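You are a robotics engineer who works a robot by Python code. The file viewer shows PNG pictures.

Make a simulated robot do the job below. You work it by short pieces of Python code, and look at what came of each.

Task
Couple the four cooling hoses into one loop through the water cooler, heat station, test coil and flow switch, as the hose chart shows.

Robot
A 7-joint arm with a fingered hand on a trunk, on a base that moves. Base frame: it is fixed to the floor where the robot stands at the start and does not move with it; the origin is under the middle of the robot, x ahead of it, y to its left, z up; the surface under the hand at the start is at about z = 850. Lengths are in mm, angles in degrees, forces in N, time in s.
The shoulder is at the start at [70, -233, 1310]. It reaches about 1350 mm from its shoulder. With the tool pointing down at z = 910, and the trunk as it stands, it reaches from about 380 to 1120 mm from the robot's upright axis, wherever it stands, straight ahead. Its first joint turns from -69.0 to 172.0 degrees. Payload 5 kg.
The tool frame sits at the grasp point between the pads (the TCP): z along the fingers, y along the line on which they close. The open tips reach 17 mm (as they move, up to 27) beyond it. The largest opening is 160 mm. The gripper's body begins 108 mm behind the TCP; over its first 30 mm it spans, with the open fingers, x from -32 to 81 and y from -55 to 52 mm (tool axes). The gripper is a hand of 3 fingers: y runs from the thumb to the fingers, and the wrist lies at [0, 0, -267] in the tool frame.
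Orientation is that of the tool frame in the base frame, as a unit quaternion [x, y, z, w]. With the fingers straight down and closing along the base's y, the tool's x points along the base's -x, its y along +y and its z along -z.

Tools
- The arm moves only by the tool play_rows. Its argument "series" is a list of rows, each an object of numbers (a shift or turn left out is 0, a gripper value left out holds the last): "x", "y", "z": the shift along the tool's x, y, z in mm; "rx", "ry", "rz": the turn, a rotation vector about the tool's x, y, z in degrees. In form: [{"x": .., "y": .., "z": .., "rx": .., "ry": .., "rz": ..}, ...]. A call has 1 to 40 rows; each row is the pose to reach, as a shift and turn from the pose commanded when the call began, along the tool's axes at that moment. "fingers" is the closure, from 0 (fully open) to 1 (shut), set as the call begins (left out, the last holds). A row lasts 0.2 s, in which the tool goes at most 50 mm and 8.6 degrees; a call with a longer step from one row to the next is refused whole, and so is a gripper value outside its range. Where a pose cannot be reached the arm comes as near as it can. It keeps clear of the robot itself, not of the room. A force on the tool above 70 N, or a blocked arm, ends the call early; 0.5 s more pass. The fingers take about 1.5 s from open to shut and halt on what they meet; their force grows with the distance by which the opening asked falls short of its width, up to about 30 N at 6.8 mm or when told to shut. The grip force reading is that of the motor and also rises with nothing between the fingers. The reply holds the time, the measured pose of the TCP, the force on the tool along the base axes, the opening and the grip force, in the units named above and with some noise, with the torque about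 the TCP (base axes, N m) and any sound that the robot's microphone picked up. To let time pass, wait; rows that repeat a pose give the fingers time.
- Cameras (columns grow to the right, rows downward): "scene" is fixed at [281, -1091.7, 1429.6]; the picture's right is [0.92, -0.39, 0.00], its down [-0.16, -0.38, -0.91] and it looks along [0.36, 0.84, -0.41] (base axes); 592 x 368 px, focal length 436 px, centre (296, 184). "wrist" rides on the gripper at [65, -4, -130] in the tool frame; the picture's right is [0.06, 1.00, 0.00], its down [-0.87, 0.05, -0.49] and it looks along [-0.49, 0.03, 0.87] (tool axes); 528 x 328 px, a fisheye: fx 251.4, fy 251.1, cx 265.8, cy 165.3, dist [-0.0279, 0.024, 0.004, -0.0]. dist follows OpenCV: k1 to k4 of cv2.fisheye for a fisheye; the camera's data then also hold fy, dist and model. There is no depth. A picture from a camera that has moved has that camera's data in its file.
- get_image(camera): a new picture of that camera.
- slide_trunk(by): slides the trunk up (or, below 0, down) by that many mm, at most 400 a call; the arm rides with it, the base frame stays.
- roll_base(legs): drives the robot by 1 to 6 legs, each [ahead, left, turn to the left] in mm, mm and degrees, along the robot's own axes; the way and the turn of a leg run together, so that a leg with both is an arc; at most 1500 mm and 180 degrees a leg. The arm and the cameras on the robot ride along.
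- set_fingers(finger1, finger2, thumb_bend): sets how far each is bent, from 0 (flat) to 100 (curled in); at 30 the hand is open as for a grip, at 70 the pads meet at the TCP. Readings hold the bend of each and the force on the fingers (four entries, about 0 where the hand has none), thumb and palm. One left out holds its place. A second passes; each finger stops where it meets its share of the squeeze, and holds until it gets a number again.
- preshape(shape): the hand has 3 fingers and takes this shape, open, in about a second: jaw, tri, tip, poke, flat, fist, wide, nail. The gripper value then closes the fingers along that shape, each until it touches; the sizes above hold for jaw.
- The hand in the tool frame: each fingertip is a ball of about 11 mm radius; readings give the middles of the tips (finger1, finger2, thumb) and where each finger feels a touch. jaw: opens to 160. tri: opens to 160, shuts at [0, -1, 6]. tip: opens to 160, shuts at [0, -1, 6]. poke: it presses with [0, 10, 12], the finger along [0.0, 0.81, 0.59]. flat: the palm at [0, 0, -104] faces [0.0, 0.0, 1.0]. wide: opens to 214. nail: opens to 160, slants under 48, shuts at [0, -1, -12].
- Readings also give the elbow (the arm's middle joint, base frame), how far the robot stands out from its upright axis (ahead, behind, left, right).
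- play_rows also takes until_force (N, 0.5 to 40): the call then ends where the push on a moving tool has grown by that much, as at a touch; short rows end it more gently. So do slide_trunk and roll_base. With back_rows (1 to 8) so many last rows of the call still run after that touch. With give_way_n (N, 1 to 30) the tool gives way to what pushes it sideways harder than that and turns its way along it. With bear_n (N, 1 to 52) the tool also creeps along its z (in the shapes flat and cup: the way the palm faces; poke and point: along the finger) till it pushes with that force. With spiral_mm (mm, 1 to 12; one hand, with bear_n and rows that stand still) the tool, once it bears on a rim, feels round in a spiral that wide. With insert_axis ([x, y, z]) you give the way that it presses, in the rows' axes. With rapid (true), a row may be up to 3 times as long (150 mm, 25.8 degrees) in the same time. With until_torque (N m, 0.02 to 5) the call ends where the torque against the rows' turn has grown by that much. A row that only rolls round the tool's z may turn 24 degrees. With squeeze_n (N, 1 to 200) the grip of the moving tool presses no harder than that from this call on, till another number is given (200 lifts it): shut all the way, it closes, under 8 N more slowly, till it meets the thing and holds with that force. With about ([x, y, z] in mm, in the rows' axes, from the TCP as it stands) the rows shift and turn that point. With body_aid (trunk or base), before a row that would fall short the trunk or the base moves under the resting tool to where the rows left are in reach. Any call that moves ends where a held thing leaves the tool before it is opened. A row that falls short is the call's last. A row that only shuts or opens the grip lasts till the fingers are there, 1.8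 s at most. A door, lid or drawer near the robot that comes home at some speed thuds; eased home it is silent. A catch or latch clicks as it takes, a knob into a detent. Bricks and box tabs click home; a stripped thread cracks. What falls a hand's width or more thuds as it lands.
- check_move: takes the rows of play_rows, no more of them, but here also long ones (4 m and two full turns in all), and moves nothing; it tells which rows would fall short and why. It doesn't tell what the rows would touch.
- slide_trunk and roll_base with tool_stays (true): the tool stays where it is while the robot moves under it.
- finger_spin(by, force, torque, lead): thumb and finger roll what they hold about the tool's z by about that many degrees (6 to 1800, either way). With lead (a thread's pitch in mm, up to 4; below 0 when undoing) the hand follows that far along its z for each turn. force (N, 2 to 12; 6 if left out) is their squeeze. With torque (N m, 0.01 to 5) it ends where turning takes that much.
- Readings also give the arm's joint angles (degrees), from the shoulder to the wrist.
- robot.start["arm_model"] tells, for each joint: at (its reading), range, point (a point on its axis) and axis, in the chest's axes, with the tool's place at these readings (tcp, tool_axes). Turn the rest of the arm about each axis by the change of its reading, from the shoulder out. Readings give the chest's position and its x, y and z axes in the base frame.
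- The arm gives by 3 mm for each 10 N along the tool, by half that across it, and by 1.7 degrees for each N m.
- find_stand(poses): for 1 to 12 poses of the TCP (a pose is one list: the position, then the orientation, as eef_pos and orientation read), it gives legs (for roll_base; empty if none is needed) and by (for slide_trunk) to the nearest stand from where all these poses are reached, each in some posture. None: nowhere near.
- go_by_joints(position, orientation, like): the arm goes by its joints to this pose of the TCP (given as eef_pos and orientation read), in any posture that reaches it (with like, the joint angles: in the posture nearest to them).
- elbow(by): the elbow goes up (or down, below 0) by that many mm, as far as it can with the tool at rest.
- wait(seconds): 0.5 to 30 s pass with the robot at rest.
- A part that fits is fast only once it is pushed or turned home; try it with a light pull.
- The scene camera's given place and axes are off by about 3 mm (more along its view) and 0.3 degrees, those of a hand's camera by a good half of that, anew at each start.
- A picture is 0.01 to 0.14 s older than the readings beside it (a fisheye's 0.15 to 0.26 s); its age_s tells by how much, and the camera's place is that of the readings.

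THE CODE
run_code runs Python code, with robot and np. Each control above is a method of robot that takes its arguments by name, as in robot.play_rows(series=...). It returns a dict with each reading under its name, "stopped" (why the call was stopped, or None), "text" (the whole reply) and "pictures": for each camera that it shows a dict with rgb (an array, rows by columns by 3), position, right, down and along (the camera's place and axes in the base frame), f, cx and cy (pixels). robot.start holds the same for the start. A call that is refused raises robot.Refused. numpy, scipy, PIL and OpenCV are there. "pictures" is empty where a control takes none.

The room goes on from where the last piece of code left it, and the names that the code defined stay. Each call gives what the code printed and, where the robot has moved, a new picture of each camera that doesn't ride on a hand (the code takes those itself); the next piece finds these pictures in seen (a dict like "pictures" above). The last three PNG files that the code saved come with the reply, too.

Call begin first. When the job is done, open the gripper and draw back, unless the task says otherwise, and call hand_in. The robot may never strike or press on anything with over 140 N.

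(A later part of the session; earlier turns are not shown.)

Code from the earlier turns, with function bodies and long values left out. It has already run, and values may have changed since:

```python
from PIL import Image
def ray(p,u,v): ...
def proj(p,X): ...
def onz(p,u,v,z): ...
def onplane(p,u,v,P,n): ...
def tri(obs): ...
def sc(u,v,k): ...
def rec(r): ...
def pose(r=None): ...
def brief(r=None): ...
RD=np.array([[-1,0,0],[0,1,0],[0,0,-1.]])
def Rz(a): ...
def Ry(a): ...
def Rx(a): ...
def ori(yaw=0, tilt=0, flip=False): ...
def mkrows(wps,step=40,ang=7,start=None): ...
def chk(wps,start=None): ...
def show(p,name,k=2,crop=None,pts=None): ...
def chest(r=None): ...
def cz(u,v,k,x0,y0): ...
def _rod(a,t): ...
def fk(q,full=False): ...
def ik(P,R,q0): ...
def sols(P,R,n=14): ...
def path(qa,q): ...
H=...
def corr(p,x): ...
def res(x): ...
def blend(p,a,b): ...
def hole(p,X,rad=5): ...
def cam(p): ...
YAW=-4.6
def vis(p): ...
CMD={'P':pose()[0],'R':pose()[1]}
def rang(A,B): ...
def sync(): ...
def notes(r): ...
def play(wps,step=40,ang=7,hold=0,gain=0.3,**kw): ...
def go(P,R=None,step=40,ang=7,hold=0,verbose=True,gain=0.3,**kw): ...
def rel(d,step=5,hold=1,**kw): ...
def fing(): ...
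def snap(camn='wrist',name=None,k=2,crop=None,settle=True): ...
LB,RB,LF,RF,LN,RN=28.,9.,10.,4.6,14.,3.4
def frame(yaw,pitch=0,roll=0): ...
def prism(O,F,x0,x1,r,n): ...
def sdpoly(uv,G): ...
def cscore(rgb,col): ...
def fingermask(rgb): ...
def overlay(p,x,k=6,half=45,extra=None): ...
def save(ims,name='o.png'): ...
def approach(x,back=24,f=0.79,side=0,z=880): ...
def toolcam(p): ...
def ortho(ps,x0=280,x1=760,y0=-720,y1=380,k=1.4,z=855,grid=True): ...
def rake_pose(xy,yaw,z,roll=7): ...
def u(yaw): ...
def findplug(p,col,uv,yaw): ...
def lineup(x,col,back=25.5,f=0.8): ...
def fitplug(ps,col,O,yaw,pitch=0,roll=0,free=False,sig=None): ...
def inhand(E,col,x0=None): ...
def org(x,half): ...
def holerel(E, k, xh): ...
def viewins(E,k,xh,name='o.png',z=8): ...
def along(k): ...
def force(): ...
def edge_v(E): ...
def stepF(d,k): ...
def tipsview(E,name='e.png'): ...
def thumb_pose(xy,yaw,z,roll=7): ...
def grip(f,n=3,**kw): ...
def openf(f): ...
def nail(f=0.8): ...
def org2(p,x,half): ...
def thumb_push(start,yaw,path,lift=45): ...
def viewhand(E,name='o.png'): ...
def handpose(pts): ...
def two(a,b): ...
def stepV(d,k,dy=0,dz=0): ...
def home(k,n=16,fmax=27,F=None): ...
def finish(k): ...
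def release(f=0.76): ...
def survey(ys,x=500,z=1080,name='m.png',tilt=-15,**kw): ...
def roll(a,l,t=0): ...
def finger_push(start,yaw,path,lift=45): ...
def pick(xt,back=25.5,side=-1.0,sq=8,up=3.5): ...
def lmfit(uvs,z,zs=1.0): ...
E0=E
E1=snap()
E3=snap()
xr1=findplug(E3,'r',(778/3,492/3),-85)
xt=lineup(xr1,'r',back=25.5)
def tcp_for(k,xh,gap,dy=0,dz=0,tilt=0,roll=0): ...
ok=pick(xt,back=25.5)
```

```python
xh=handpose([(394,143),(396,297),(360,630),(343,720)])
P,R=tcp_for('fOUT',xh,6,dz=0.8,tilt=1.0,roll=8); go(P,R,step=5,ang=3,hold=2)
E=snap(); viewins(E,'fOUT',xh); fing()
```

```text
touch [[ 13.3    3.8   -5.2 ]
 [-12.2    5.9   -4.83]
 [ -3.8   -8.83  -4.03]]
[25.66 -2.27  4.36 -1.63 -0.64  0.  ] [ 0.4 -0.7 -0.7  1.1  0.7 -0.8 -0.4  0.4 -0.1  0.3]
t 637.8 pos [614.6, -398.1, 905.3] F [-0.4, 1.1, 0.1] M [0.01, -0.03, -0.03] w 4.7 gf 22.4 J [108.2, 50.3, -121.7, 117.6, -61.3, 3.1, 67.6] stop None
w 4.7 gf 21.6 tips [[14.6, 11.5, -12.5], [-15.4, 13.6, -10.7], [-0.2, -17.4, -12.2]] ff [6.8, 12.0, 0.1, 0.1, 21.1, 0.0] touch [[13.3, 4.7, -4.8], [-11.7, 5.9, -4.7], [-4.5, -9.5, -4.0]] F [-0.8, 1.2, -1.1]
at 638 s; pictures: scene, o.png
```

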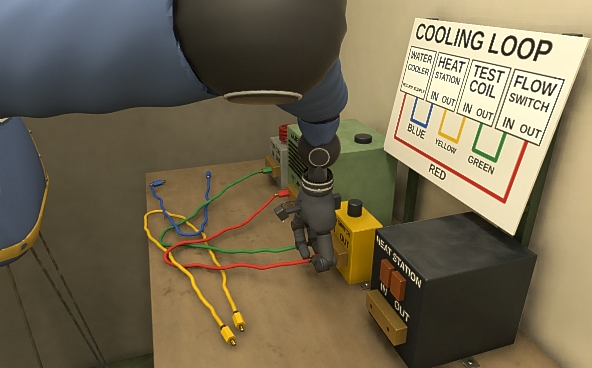

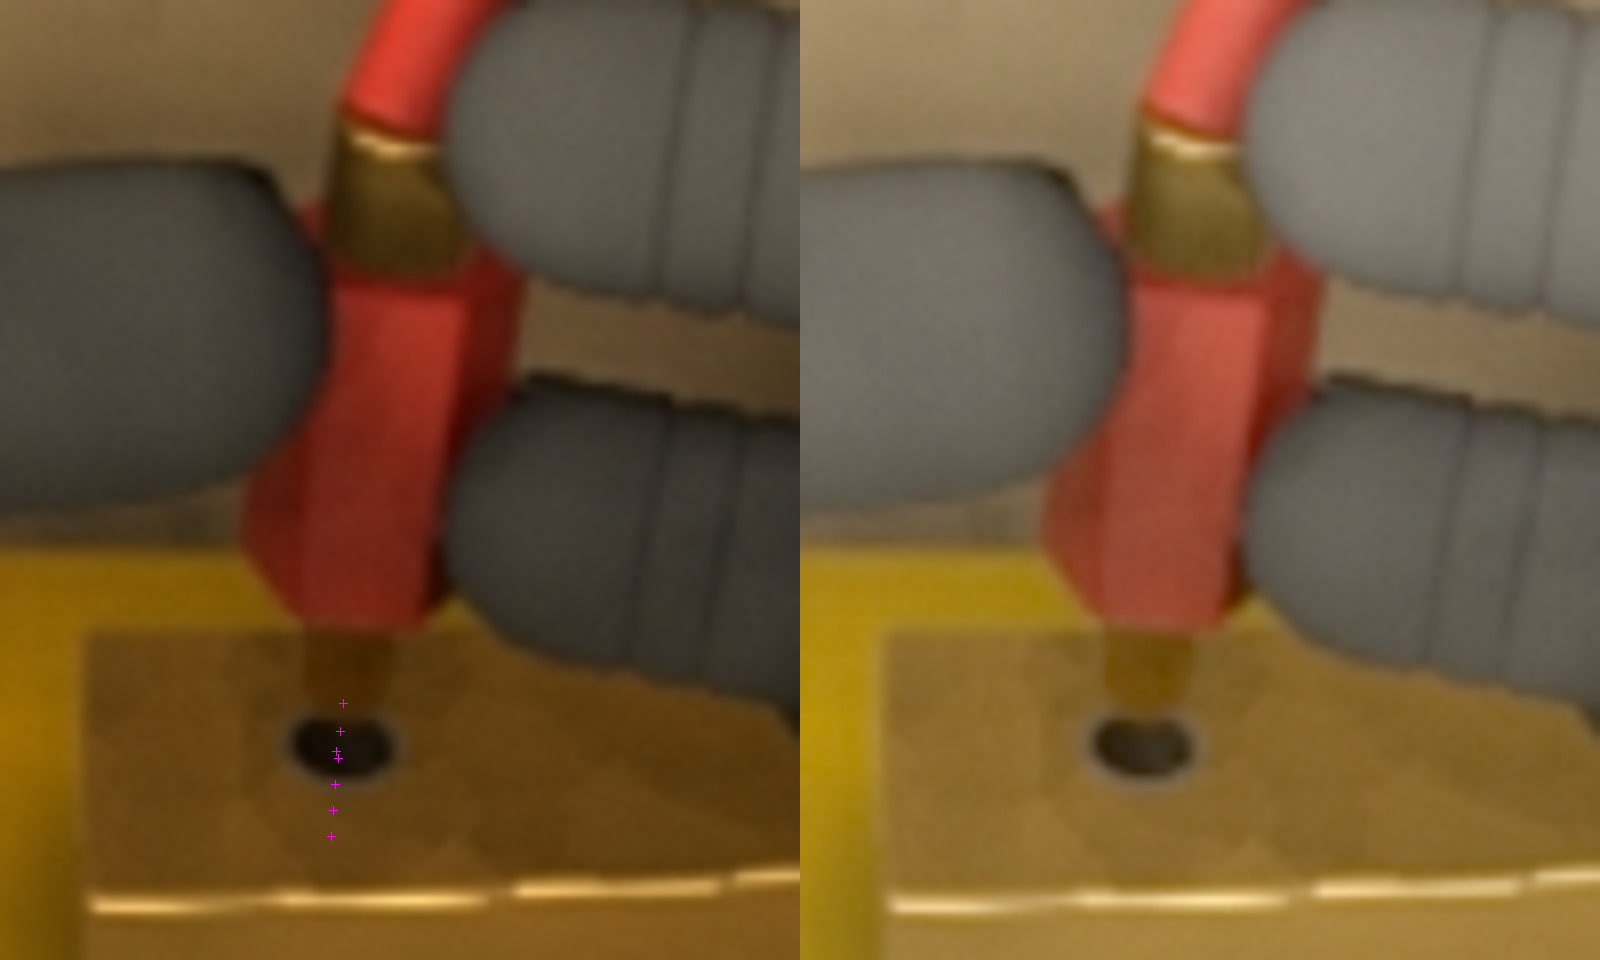

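```python
def insert(k,dy=0,dz=0):
    global E,E0
    if dy or dz: rel(dy*u(YAW+90)+[0,0,dz],step=1,verbose=False)
    r=rel(13*u(YAW),step=1,hold=1,until_force=4,verbose=False); F=force(); a=along(k); print(a,F); fing()
    E0=snap(); ok=False
    if a[0]>2.3:
        grip(1.0,3,squeeze_n=26); ok=home(k,F=F*1.5); print('home',ok); fing()
    E=snap(); two(E0,E); return ok
ok=insert('fOUT',dy=0.2)
```

```text
NOTE ["stopped in row 14: the force on the tool changed by as much as was asked; the commanded pose now lies on the row's line, as far along as the tool got"]
[4.35 0.93 0.51] [-0.22  1.8   1.33]
w 4.4 gf 21.8 tips [[14.6, 11.5, -12.5], [-15.4, 13.6, -10.7], [-0.3, -17.0, -12.5]] ff [6.3, 14.1, 0.0, 0.0, 20.7, 0.0] touch [[12.6, 4.6, -4.1], [-13.5, 5.9, -5.5], [-3.7, -8.3, -4.6]] F [0.7, 1.7, 1.8]
+1.5 +0.5 +0.4 [4.45 0.92 0.65] [-3.91 -1.12  0.15] [-3.6, -5.7, -3.9] 3.4
+1.5 +0.0 +0.0 [ 5.52  0.1  -0.56] [-5.8  -0.41 -0.03] [-4.3, -5.2, -4.1] 3.4
+1.5 +0.0 +0.0 [ 7.92  0.19 -0.76] [-4.62 -1.06 -0.02] [-4.4, -4.8, -3.8] 3.4
+1.5 +0.0 +0.0 [8.72 1.46 0.64] [-6.92 -1.06 -0.26] [-3.7, -4.2, -4.0] 3.4
+1.5 +0.0 +0.0 [8.85 1.19 0.98] [-9.51 -0.98  0.49] [-3.7, -4.9, -3.8] 3.4
+1.5 +0.0 +0.0 [10.13  1.5   0.08] [-13.24  -1.79   1.45] [-4.2, -5.6, -4.1] 3.4
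+1.5 -0.4 +0.3 [10.72  0.52  0.18] [-14.86  -0.72  -0.75] [-5.4, -4.5, -3.8] 3.2
+1.5 +0.0 +0.0 [12.06  0.12 -0.42] [-13.88  -1.2    1.32] [-4.8, -4.9, -5.0] 3.2
  NOTE ['heard: snap']
+1.5 +0.0 +0.3 [13.17  0.03  0.19] [-12.65  -2.08  -0.49] [-5.5, -4.6, -4.6] 3.1
home True
w 3.1 gf 26.0 tips [[15.2, 10.5, -10.5], [-15.4, 13.6, -10.7], [-0.3, -16.9, -12.0]] ff [8.3, 14.9, 0.0, 0.0, 29.3, 0.0] touch [[13.3, 3.3, -5.5], [-12.3, 5.6, -4.6], [-3.6, -8.8, -4.6]] F [-12.2, -1.4, -0.2]
at 651 s; pictures: scene, o.png
```

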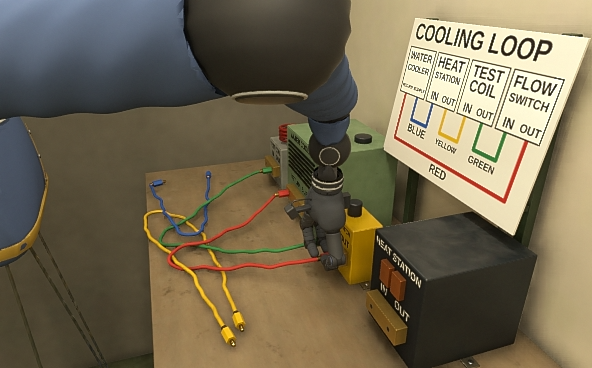

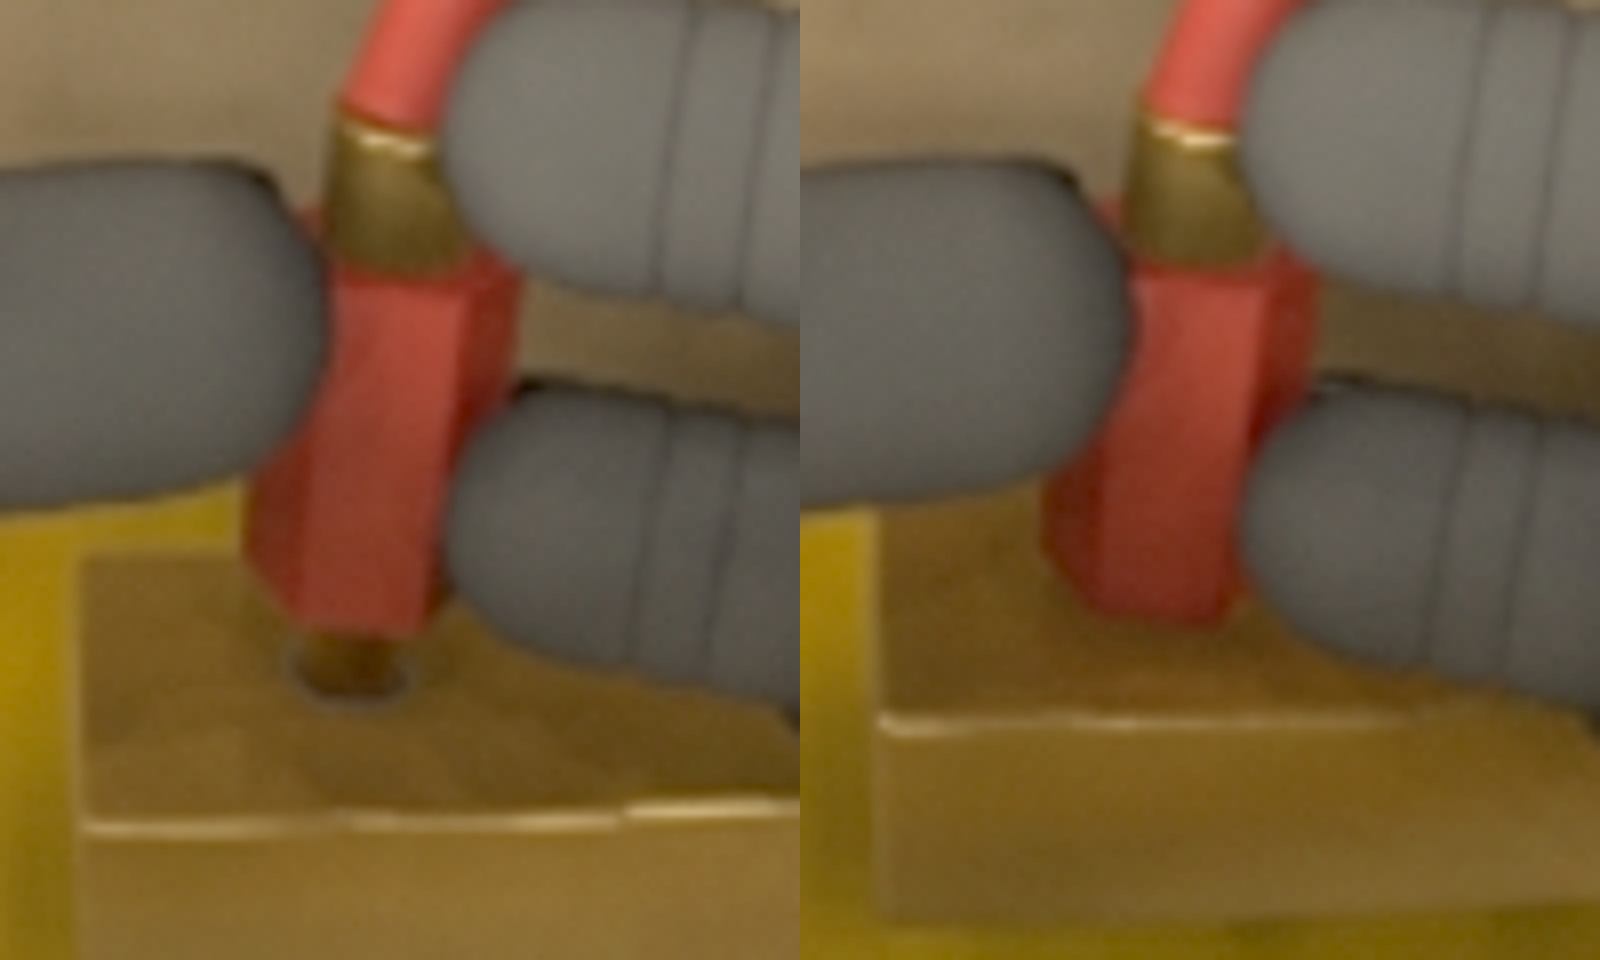

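```python
def release(f=0.76):
    openf(f); grip(f,2,squeeze_n=200); fing()
    up=-CMD['R'][:,2]
    rel(-2*u(YAW),step=3,hold=0,verbose=False)
    r=rel(35*up-3*u(YAW),step=4,hold=0,until_force=6)
    if not r['stopped']: rel([0,0,45]-30*u(YAW),step=15)
    return not r['stopped']
finish('fOUT'); ok=release(0.82)
E1=snap(); show(E1,'e1.png',2)
if ok:
    go([540,-400,1050],ori(0),verbose=False); rec(robot.preshape(shape='jaw'))
    SV=survey([-500,-300,-100,100],x=480,x0=220)
```

```text
+1.4 +0.0 +0.0 [14.59 -0.1   0.68] [-14.    -0.58   0.68] [-4.9, -4.6, -5.4] 3.2
+1.4 +0.0 +0.0 [14.69 -0.16  0.58] [-17.3   -1.2    1.82] [-4.2, -4.2, -4.3] 3.2
+1.4 +0.0 +0.0 [15.01 -0.27  0.88] [-20.71  -1.65   1.72] [-4.8, -4.2, -5.1] 3.1
-1.8 +0.0 +0.0 [15.01 -0.27  0.88] [-19.07  -2.32   2.4 ] [-5.1, -4.8, -4.7] 3.1
-1.8 +0.0 +0.0 [14.91 -0.28  0.88] [-12.31  -1.94   2.08] [-5.5, -5.1, -4.6] 3.1
-1.8 +0.0 +0.0 [14.78 -0.17  1.05] [-5.58 -3.05  1.59] [-5.1, -5.4, -4.8] 3.1
-1.8 +0.0 +0.0 [14.78 -0.17  1.05] [-1.41 -2.41  2.35] [-5.6, -5.7, -5.2] 3.1
-1.8 +0.0 +0.0 [14.64 -0.07  1.2 ] [ 3.2  -3.32  1.72] [-5.4, -5.9, -4.7] 3.1
-1.8 +0.0 +0.0 [13.96  0.88  0.6 ] [ 7.91 -2.52 -0.8 ] [-4.9, -4.1, -4.6] 3.1
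edge pushed/pulled 208.74 209.08 pull 7.9078883981798835
+1.3 +0.0 +0.0 [13.97  0.78  0.5 ] [ 5.82 -1.07  0.07] [-4.6, -3.9, -4.7] 3.1
+1.3 +0.0 +0.0 [14.01  0.75  0.46] [ 3.13 -0.79 -1.23] [-4.4, -3.6, -3.5] 3.0
+1.3 +0.0 +0.0 [14.    0.85  0.46] [-0.67 -1.22 -1.21] [-5.2, -3.2, -3.9] 3.1
w 29.2 gf 0.1 tips [[15.2, 25.3, -10.7], [-14.6, 25.7, -11.9], [0.0, -27.6, -13.5]] ff [0.0, 0.0, 0.0, 0.1, 0.0, 0.0] touch None F [0.0, -0.6, -0.8]
t 664.6 pos [629.4, -404.0, 941.9] F [-0.3, -1.2, -0.3] M [-0.01, 0.01, 0.03] w 29.2 gf 0.0 J [110.1, 50.6, -119.8, 116.5, -63.9, 6.1, 66.8] stop None
t 666.7 pos [600.2, -399.0, 988.3] F [-0.3, -0.2, -0.1] M [0.0, -0.02, -0.04] w 29.2 gf 0.1 J [114.7, 52.0, -118.6, 121.2, -66.9, 8.8, 70.3] stop None
at 679 s; pictures: scene, e1.png, m.png
```

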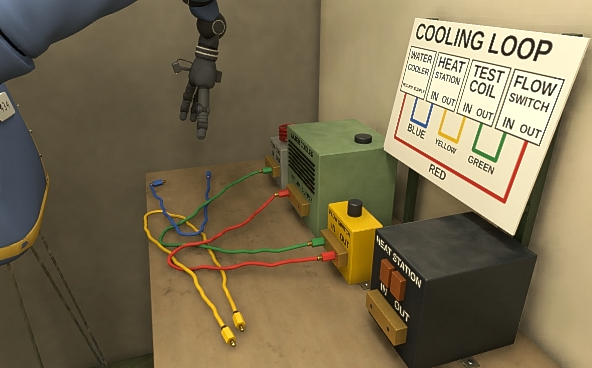

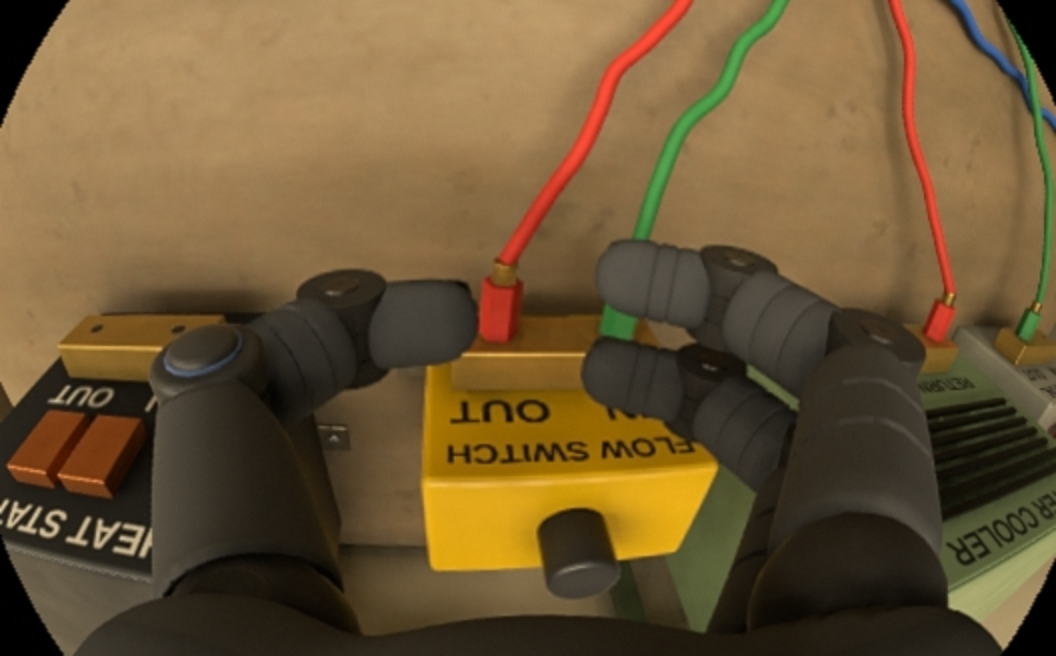

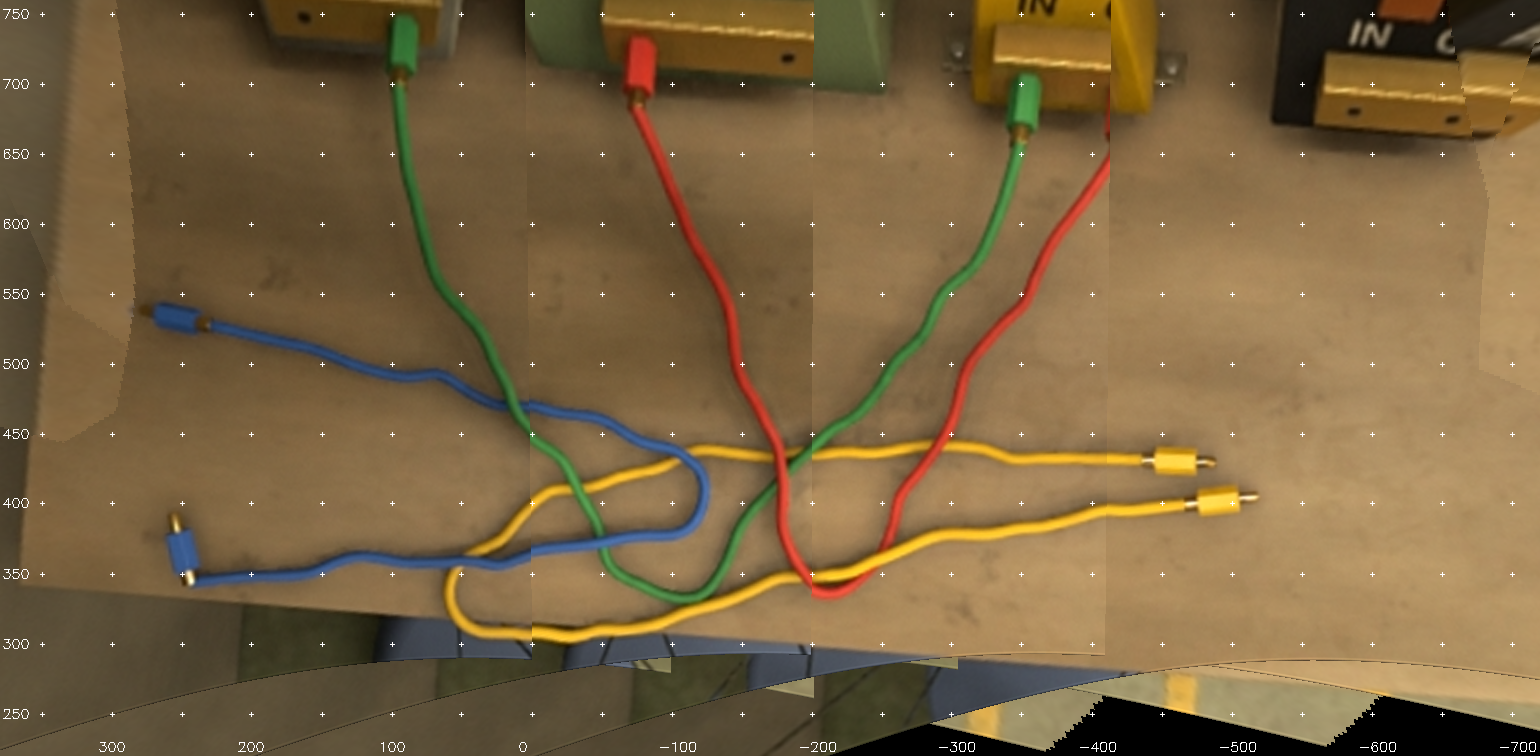

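```python
P,R=thumb_pose((439,-50),88,880)
print(chk([([480,-40,1000],ori(0)),(P+[0,0,60],R),(P,R),(P+[0,0,-30],R)]))
go([450,-60,980],ori(0),hold=1); E=snap()
Image.fromarray(ortho([E],x0=330,x1=600,y0=-250,y1=100,k=4,z=856)).save('m.png')
```

```text
every row is in reach
fingertips at the last pose, as now bent (base frame): [[258.0, -61.0, 881.0], [258.0, -31.0, 881.0], [439.0, -54.0, 861.0]]
t 680.2 pos [446.7, -59.7, 981.6] F [-0.9, 0.4, 0.1] M [-0.01, -0.01, 0.05] w 159.1 gf 0.1 J [115.8, 9.6, -113.0, 127.7, -60.6, 9.4, 115.2] stop None
at 681 s; pictures: scene, m.png
```

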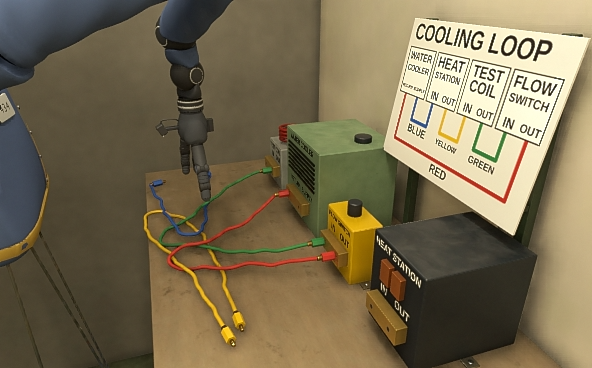

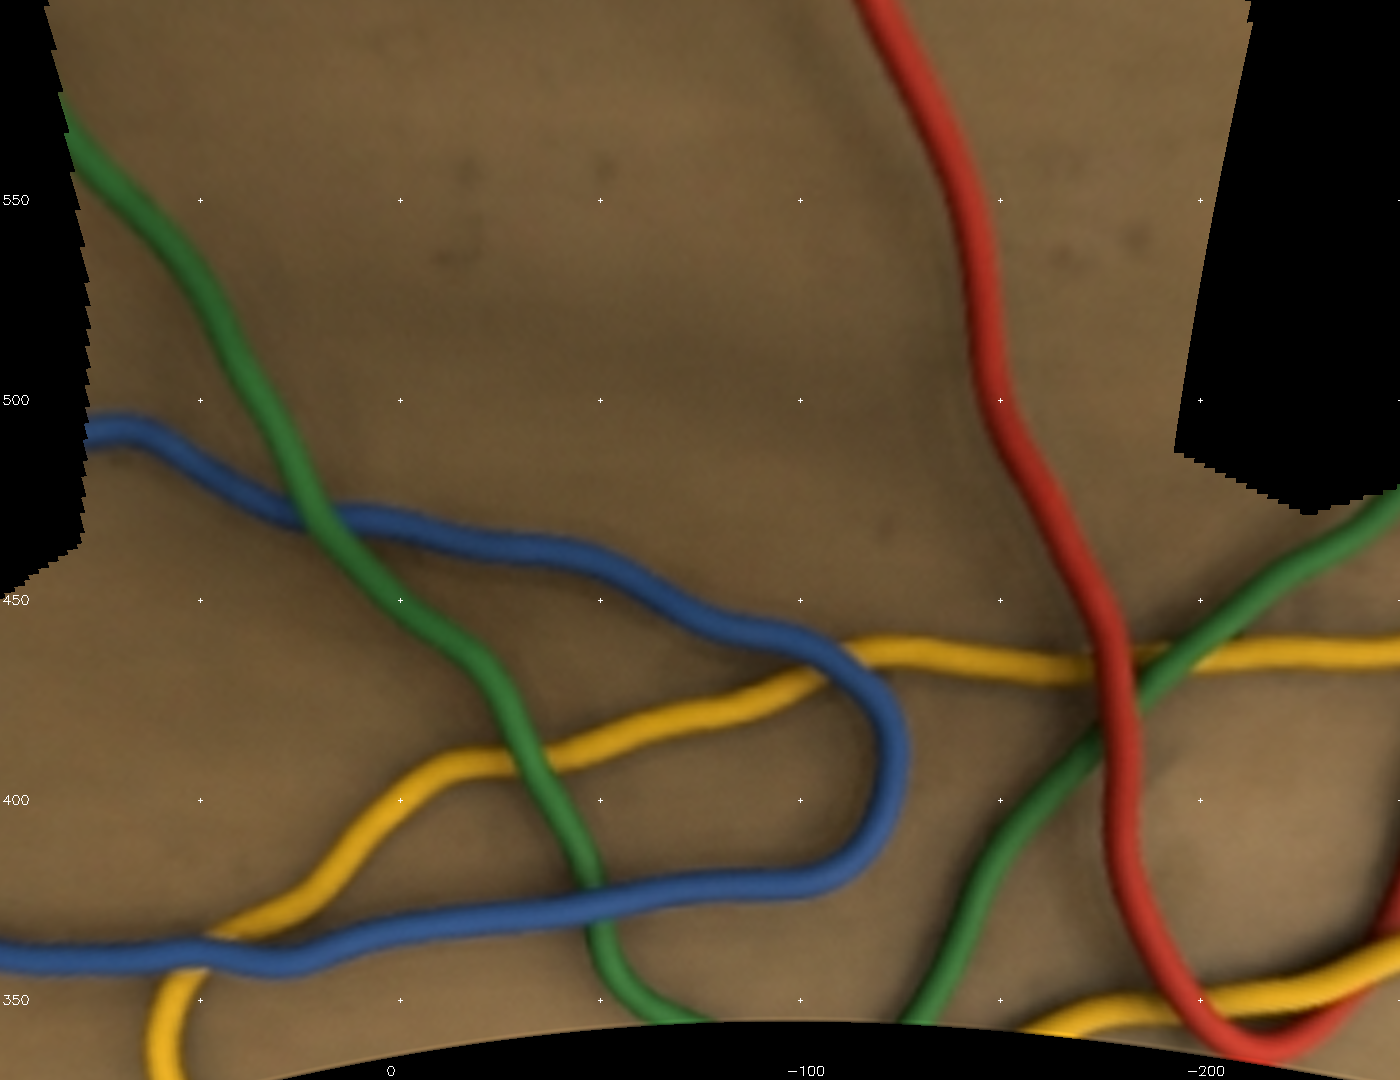

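```python
thumb_push((437,-46),86,[(470,-42),(500,-38)],lift=60)
go([470,-30,990],ori(0),hold=1); E=snap()
Image.fromarray(ortho([E],x0=330,x1=640,y0=-250,y1=150,k=3.5,z=856)).save('m.png')
```

```text
NOTE ["stopped in row 14: the force on the tool changed by as much as was asked; the commanded pose now lies on the row's line, as far along as the tool got"]
  touch z 849.1252896485198
t 698.4 pos [468.9, -31.2, 989.2] F [0.3, 0.1, 0.5] M [0.0, 0.03, -0.01] w 159.7 gf 0.1 J [114.3, 8.2, -110.8, 123.1, -62.8, 11.0, 113.3] stop None
at 699 s; pictures: scene, m.png
```

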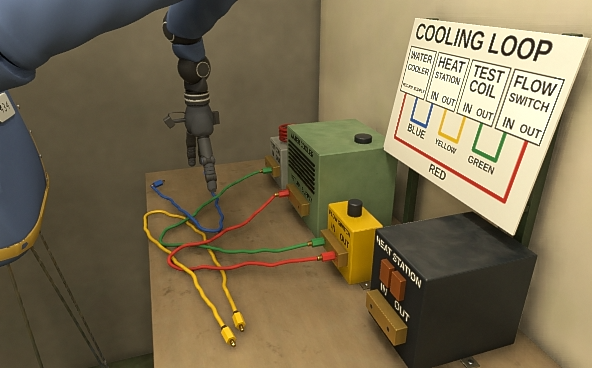

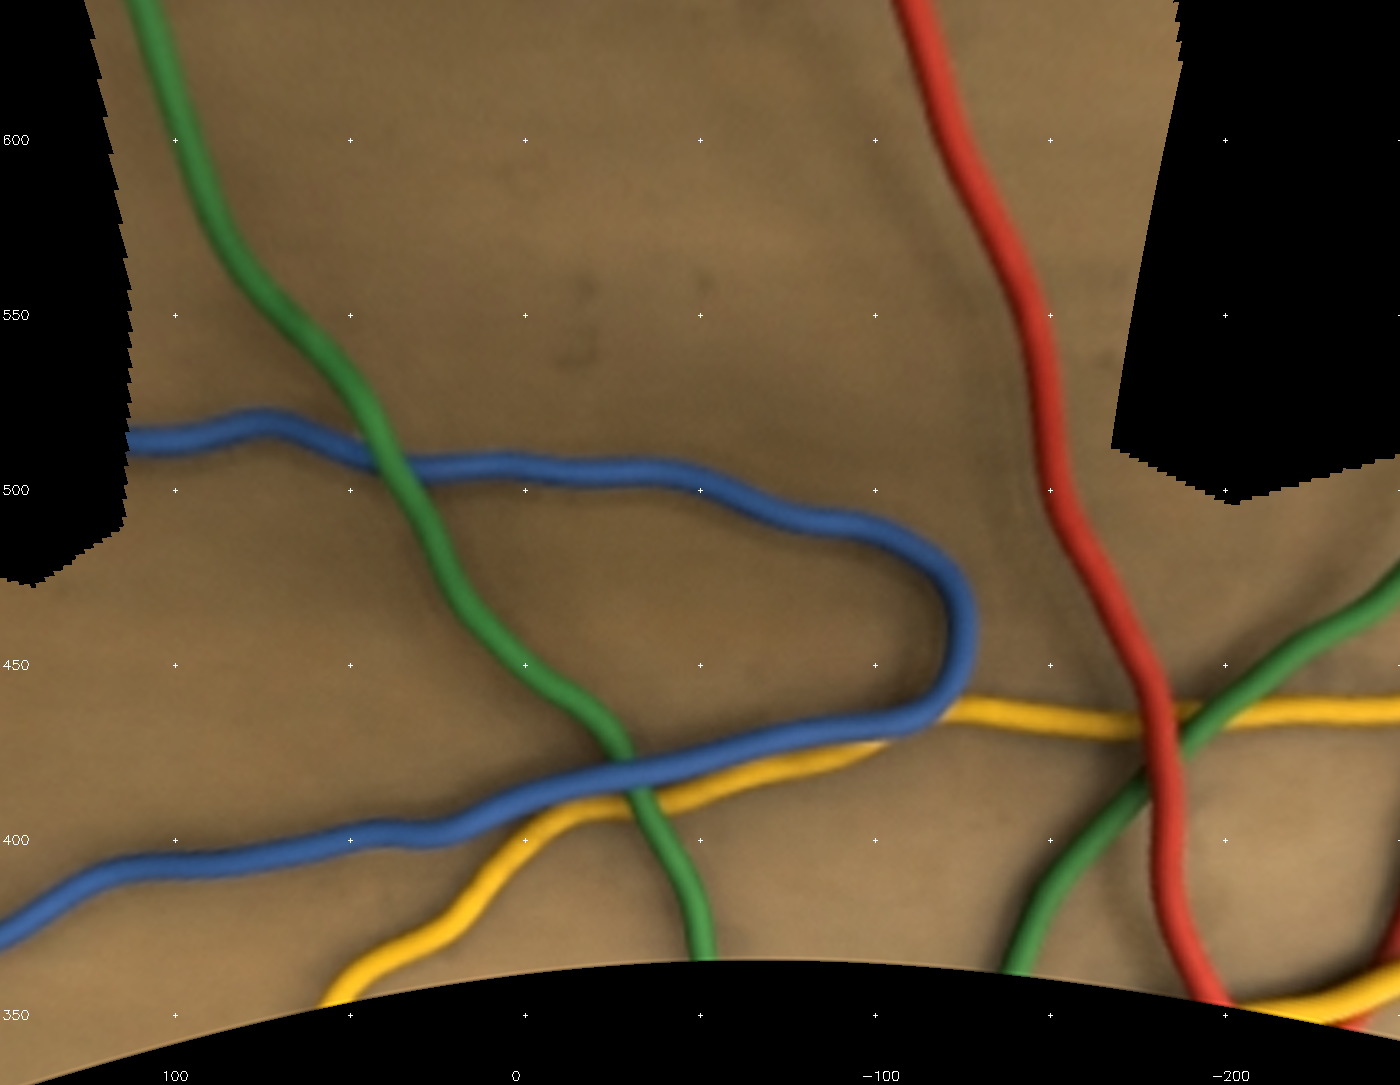

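```python
def pinch_at(xy,yaw,f=0.86):
    go([xy[0],xy[1],max(CMD['P'][2],940)],ori(yaw),verbose=False); nail(f)
    go([xy[0],xy[1],878],ori(yaw),step=10,hold=1)
    E=snap(); tipsview(E); return E
def pinch_close(up=0):
    rel([0,0,-16],step=6,hold=0,verbose=False)
    r=rel([0,0,-17],step=1.5,hold=0,until_force=2.5,verbose=False); print('touch z',CMD['P'][2])
    r=rec(robot.play_rows(series=[{}]*8,fingers=1.0,squeeze_n=8,bear_n=3)); sync(); fing()
E=pinch_at((497,-62),70)
```

```text
t 708.7 pos [498.1, -63.1, 876.3] F [0.2, 0.5, -0.6] M [-0.01, 0.01, 0.0] w 21.7 gf 0.0 J [109.7, 7.0, -123.4, 119.7, -54.2, 2.8, 37.9] stop None
[[471.79 -69.29 889.4 ]
 [481.5  -41.   890.31]
 [519.11 -70.93 891.38]]
at 709 s; pictures: scene, e.png
```

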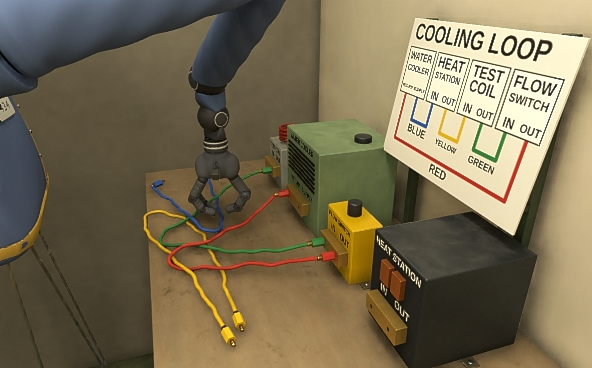

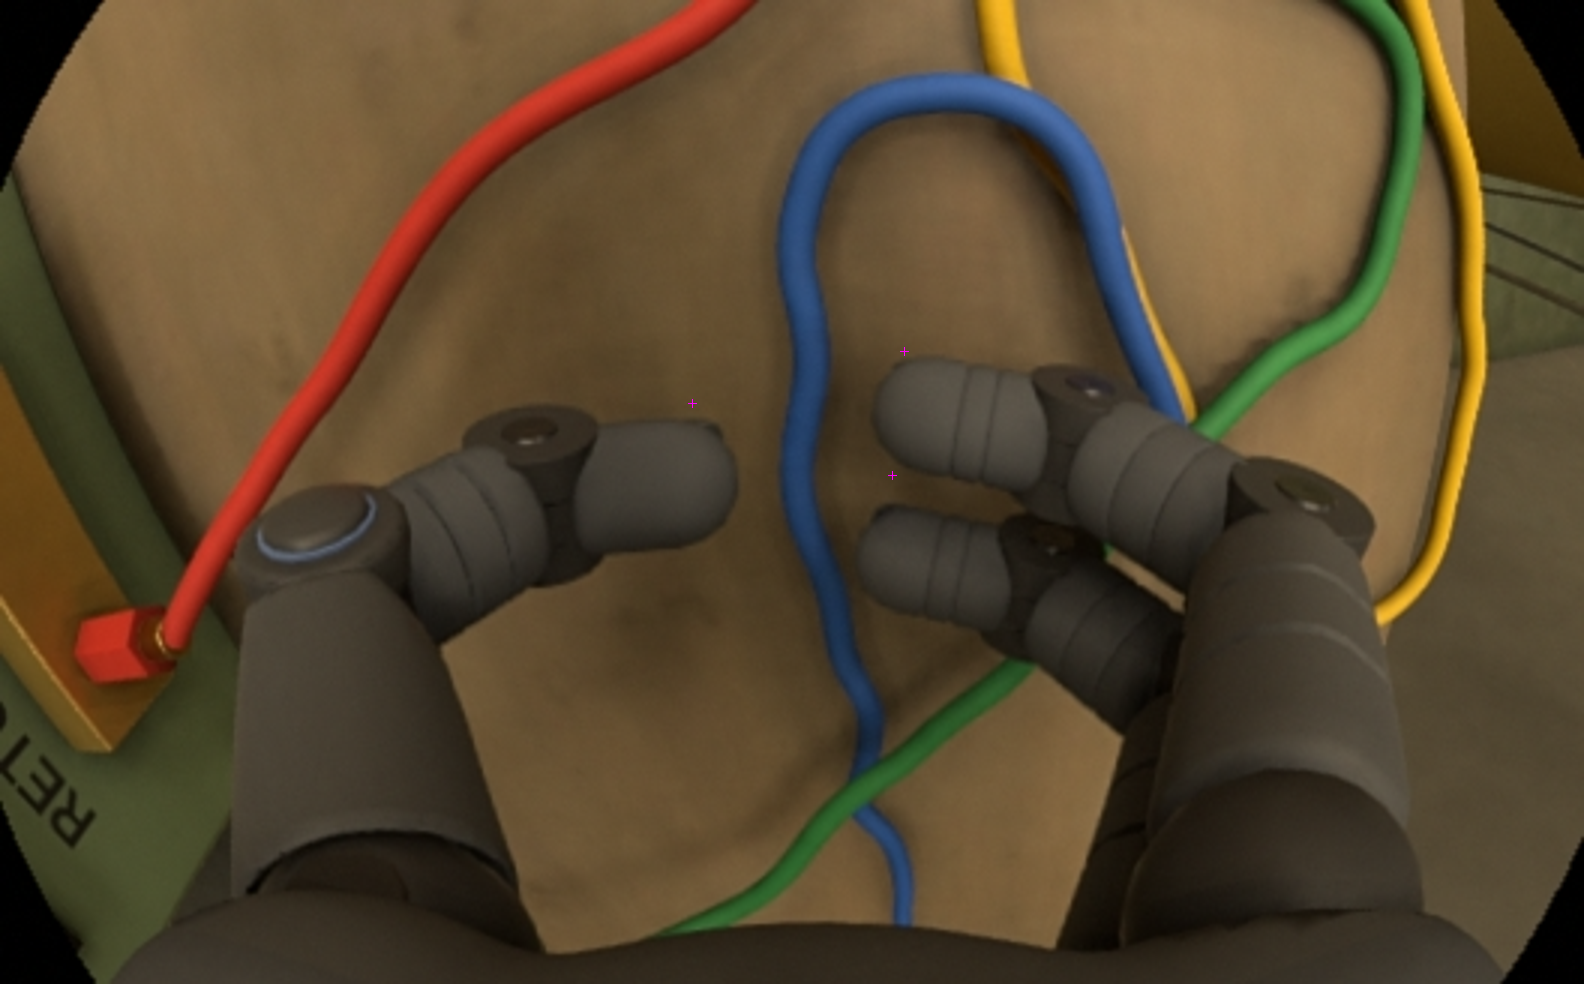

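```python
pinch_close()
rel([0,0,55],step=6); E1=snap(); S1=snap('scene')
go([505,-150,925],ori(68),step=8,hold=1); E2=snap(); S2=snap('scene')
save([show(e,None,2,(60,0,480,328)) for e in (E1,E2)]); save([show(s,None,3,(130,130,400,330)) for s in (S1,S2)],'s.png')
```

```text
NOTE ["stopped in row 11: the force on the tool changed by as much as was asked; the commanded pose now lies on the row's line, as far along as the tool got"]
touch z 848.2
w 0.0 gf 7.8 tips [[15.3, 11.3, -11.4], [-15.3, 7.9, -11.0], [0.1, -14.2, -13.4]] ff [0.9, 0.8, 0.1, 0.0, 0.6, 0.1] touch [[15.1, 10.9, -0.5], [-15.0, 8.3, -0.8], [-0.3, -14.4, -1.6]] F [0.4, 1.5, 2.4]
t 718.2 pos [497.0, -59.9, 904.7] F [-0.1, 0.9, 0.3] M [-0.02, -0.03, -0.02] w 0.0 gf 8.1 J [111.7, 7.8, -121.5, 120.8, -55.3, 4.8, 38.1] stop None
t 721.6 pos [504.9, -149.2, 923.2] F [-0.6, -1.1, -0.7] M [0.02, 0.05, -0.01] w 0.0 gf 7.4 J [114.2, 16.9, -123.9, 125.7, -56.0, 4.4, 34.7] stop None
at 722 s; pictures: scene, o.png, s.png
```

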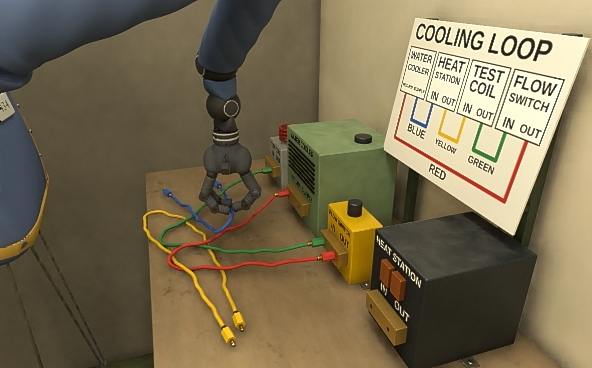

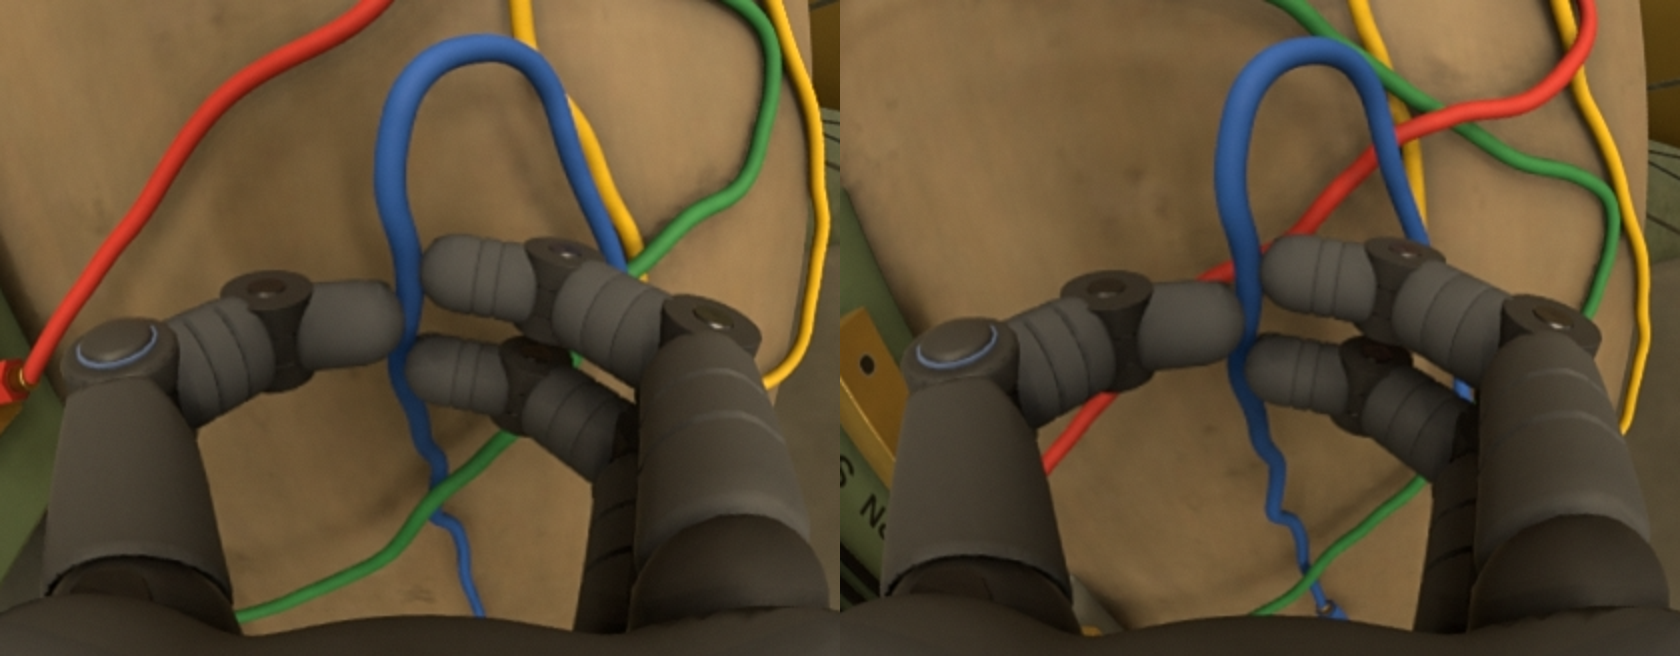

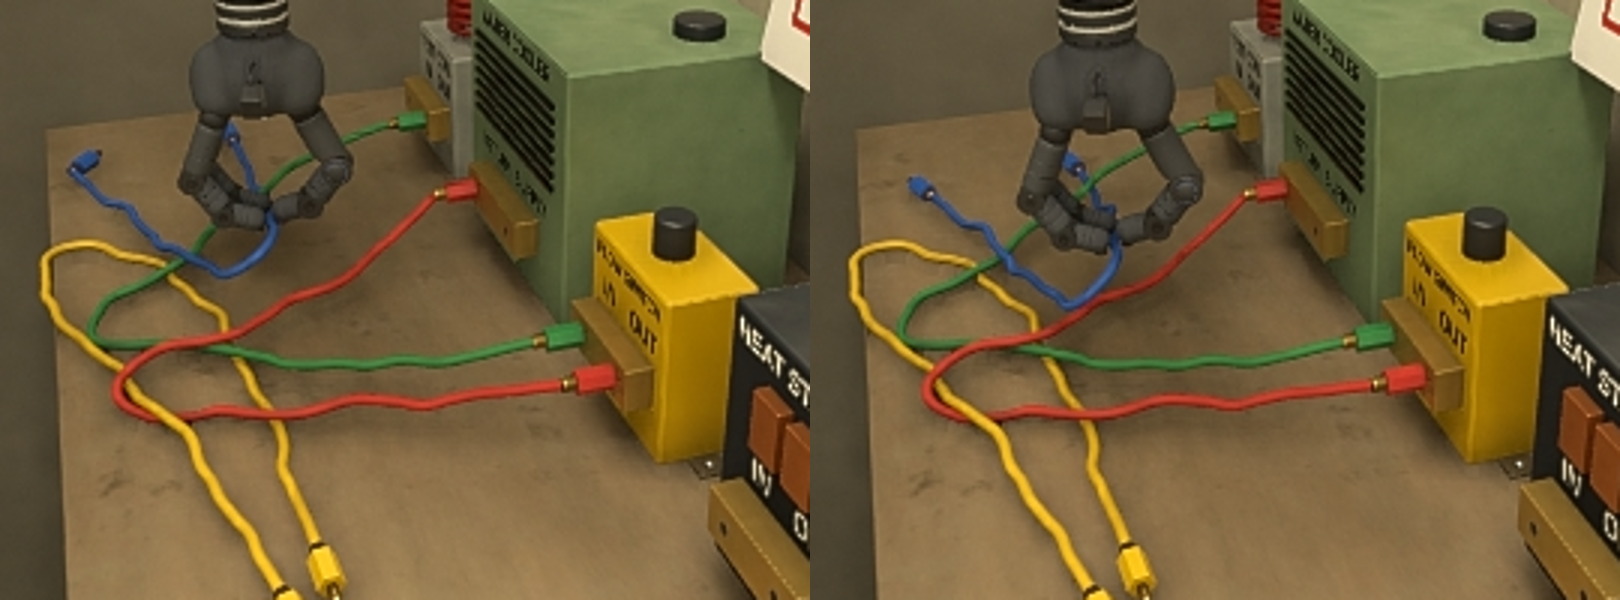

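```python
go([535,-240,935],ori(55),step=8,ang=2,hold=1); S1=snap('scene')
go([550,-310,935],ori(52),step=6,ang=2,hold=1); E2=snap(); S2=snap('scene')
save([show(s,None,3,(130,130,400,330)) for s in (S1,S2)],'s.png'); show(E2,'e.png',2);
```

```text
t 725.0 pos [535.3, -240.5, 933.6] F [-0.9, 0.2, -0.5] M [0.01, -0.02, 0.04] w 0.0 gf 8.5 J [117.0, 26.6, -127.8, 126.3, -56.7, 5.1, 37.7] stop None
t 727.8 pos [551.5, -310.6, 935.7] F [0.0, 1.2, -0.6] M [0.03, 0.02, 0.02] w 0.0 gf 8.1 J [115.0, 36.0, -126.2, 125.6, -61.9, 4.5, 32.1] stop None
at 728 s; pictures: scene, s.png, e.png
```

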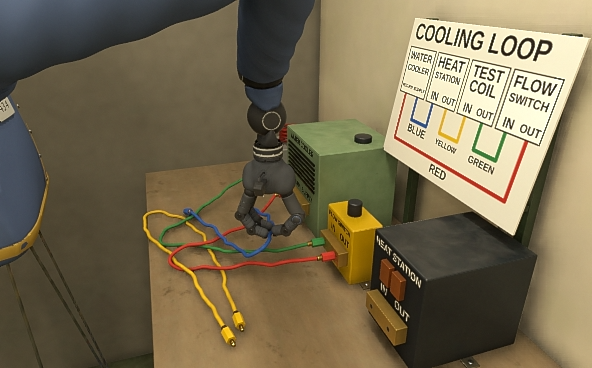

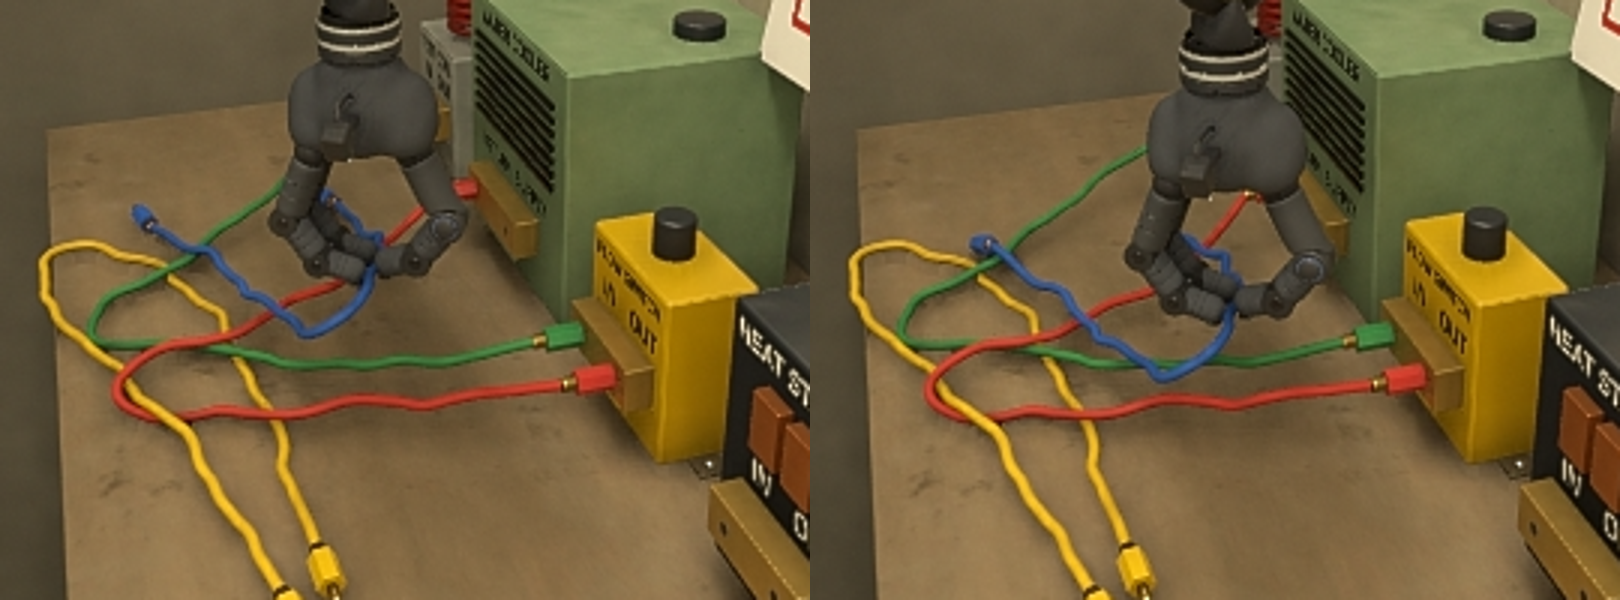

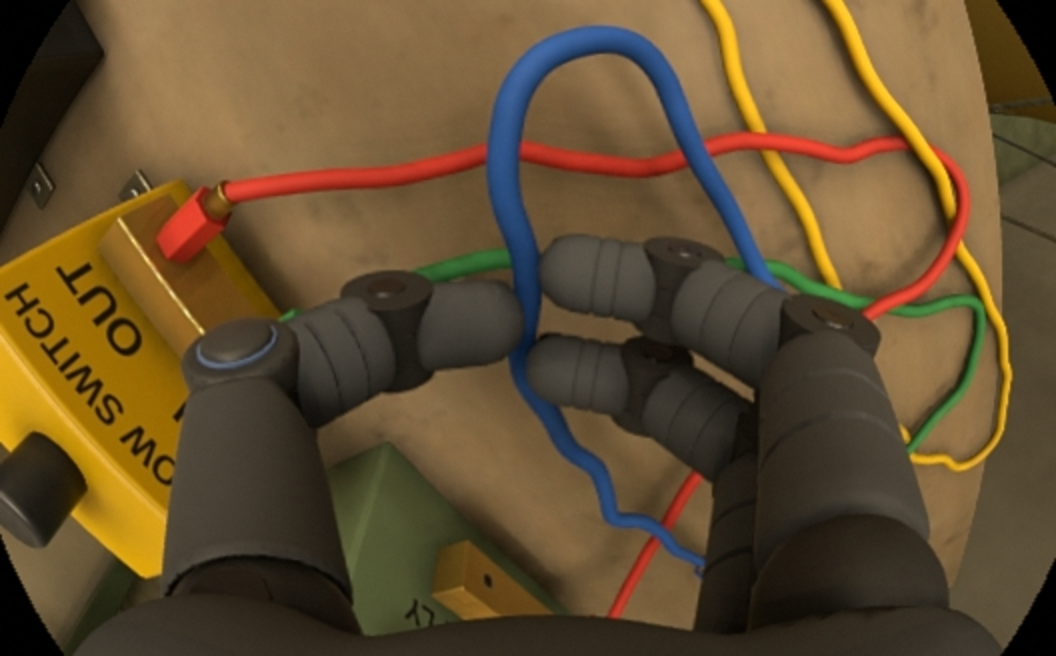

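```python
rel([0,0,-28],step=6,verbose=False)
openf(0.72); fing()
rel([0,0,70],step=10); S1=snap('scene')
go([520,-280,1030],ori(0),verbose=False); rec(robot.preshape(shape='jaw'))
SV=survey([-280,-50],x=480,z=1040,x0=260,y0=-520,y1=200,k=2)
```

```text
w 46.7 gf 0.1 tips [[14.7, 33.6, -11.4], [-14.6, 33.2, -12.0], [-0.3, -35.0, -13.0]] ff [0.1, 0.0, 0.0, 0.1, 0.1, 0.1] touch None F [1.2, 0.0, -1.1]
t 733.6 pos [549.7, -310.3, 977.3] F [-0.1, -0.2, -0.1] M [-0.02, 0.01, -0.01] w 46.7 gf 0.1 J [117.9, 36.7, -123.9, 126.5, -64.3, 8.1, 32.8] stop None
at 741 s; pictures: scene, m.png
```

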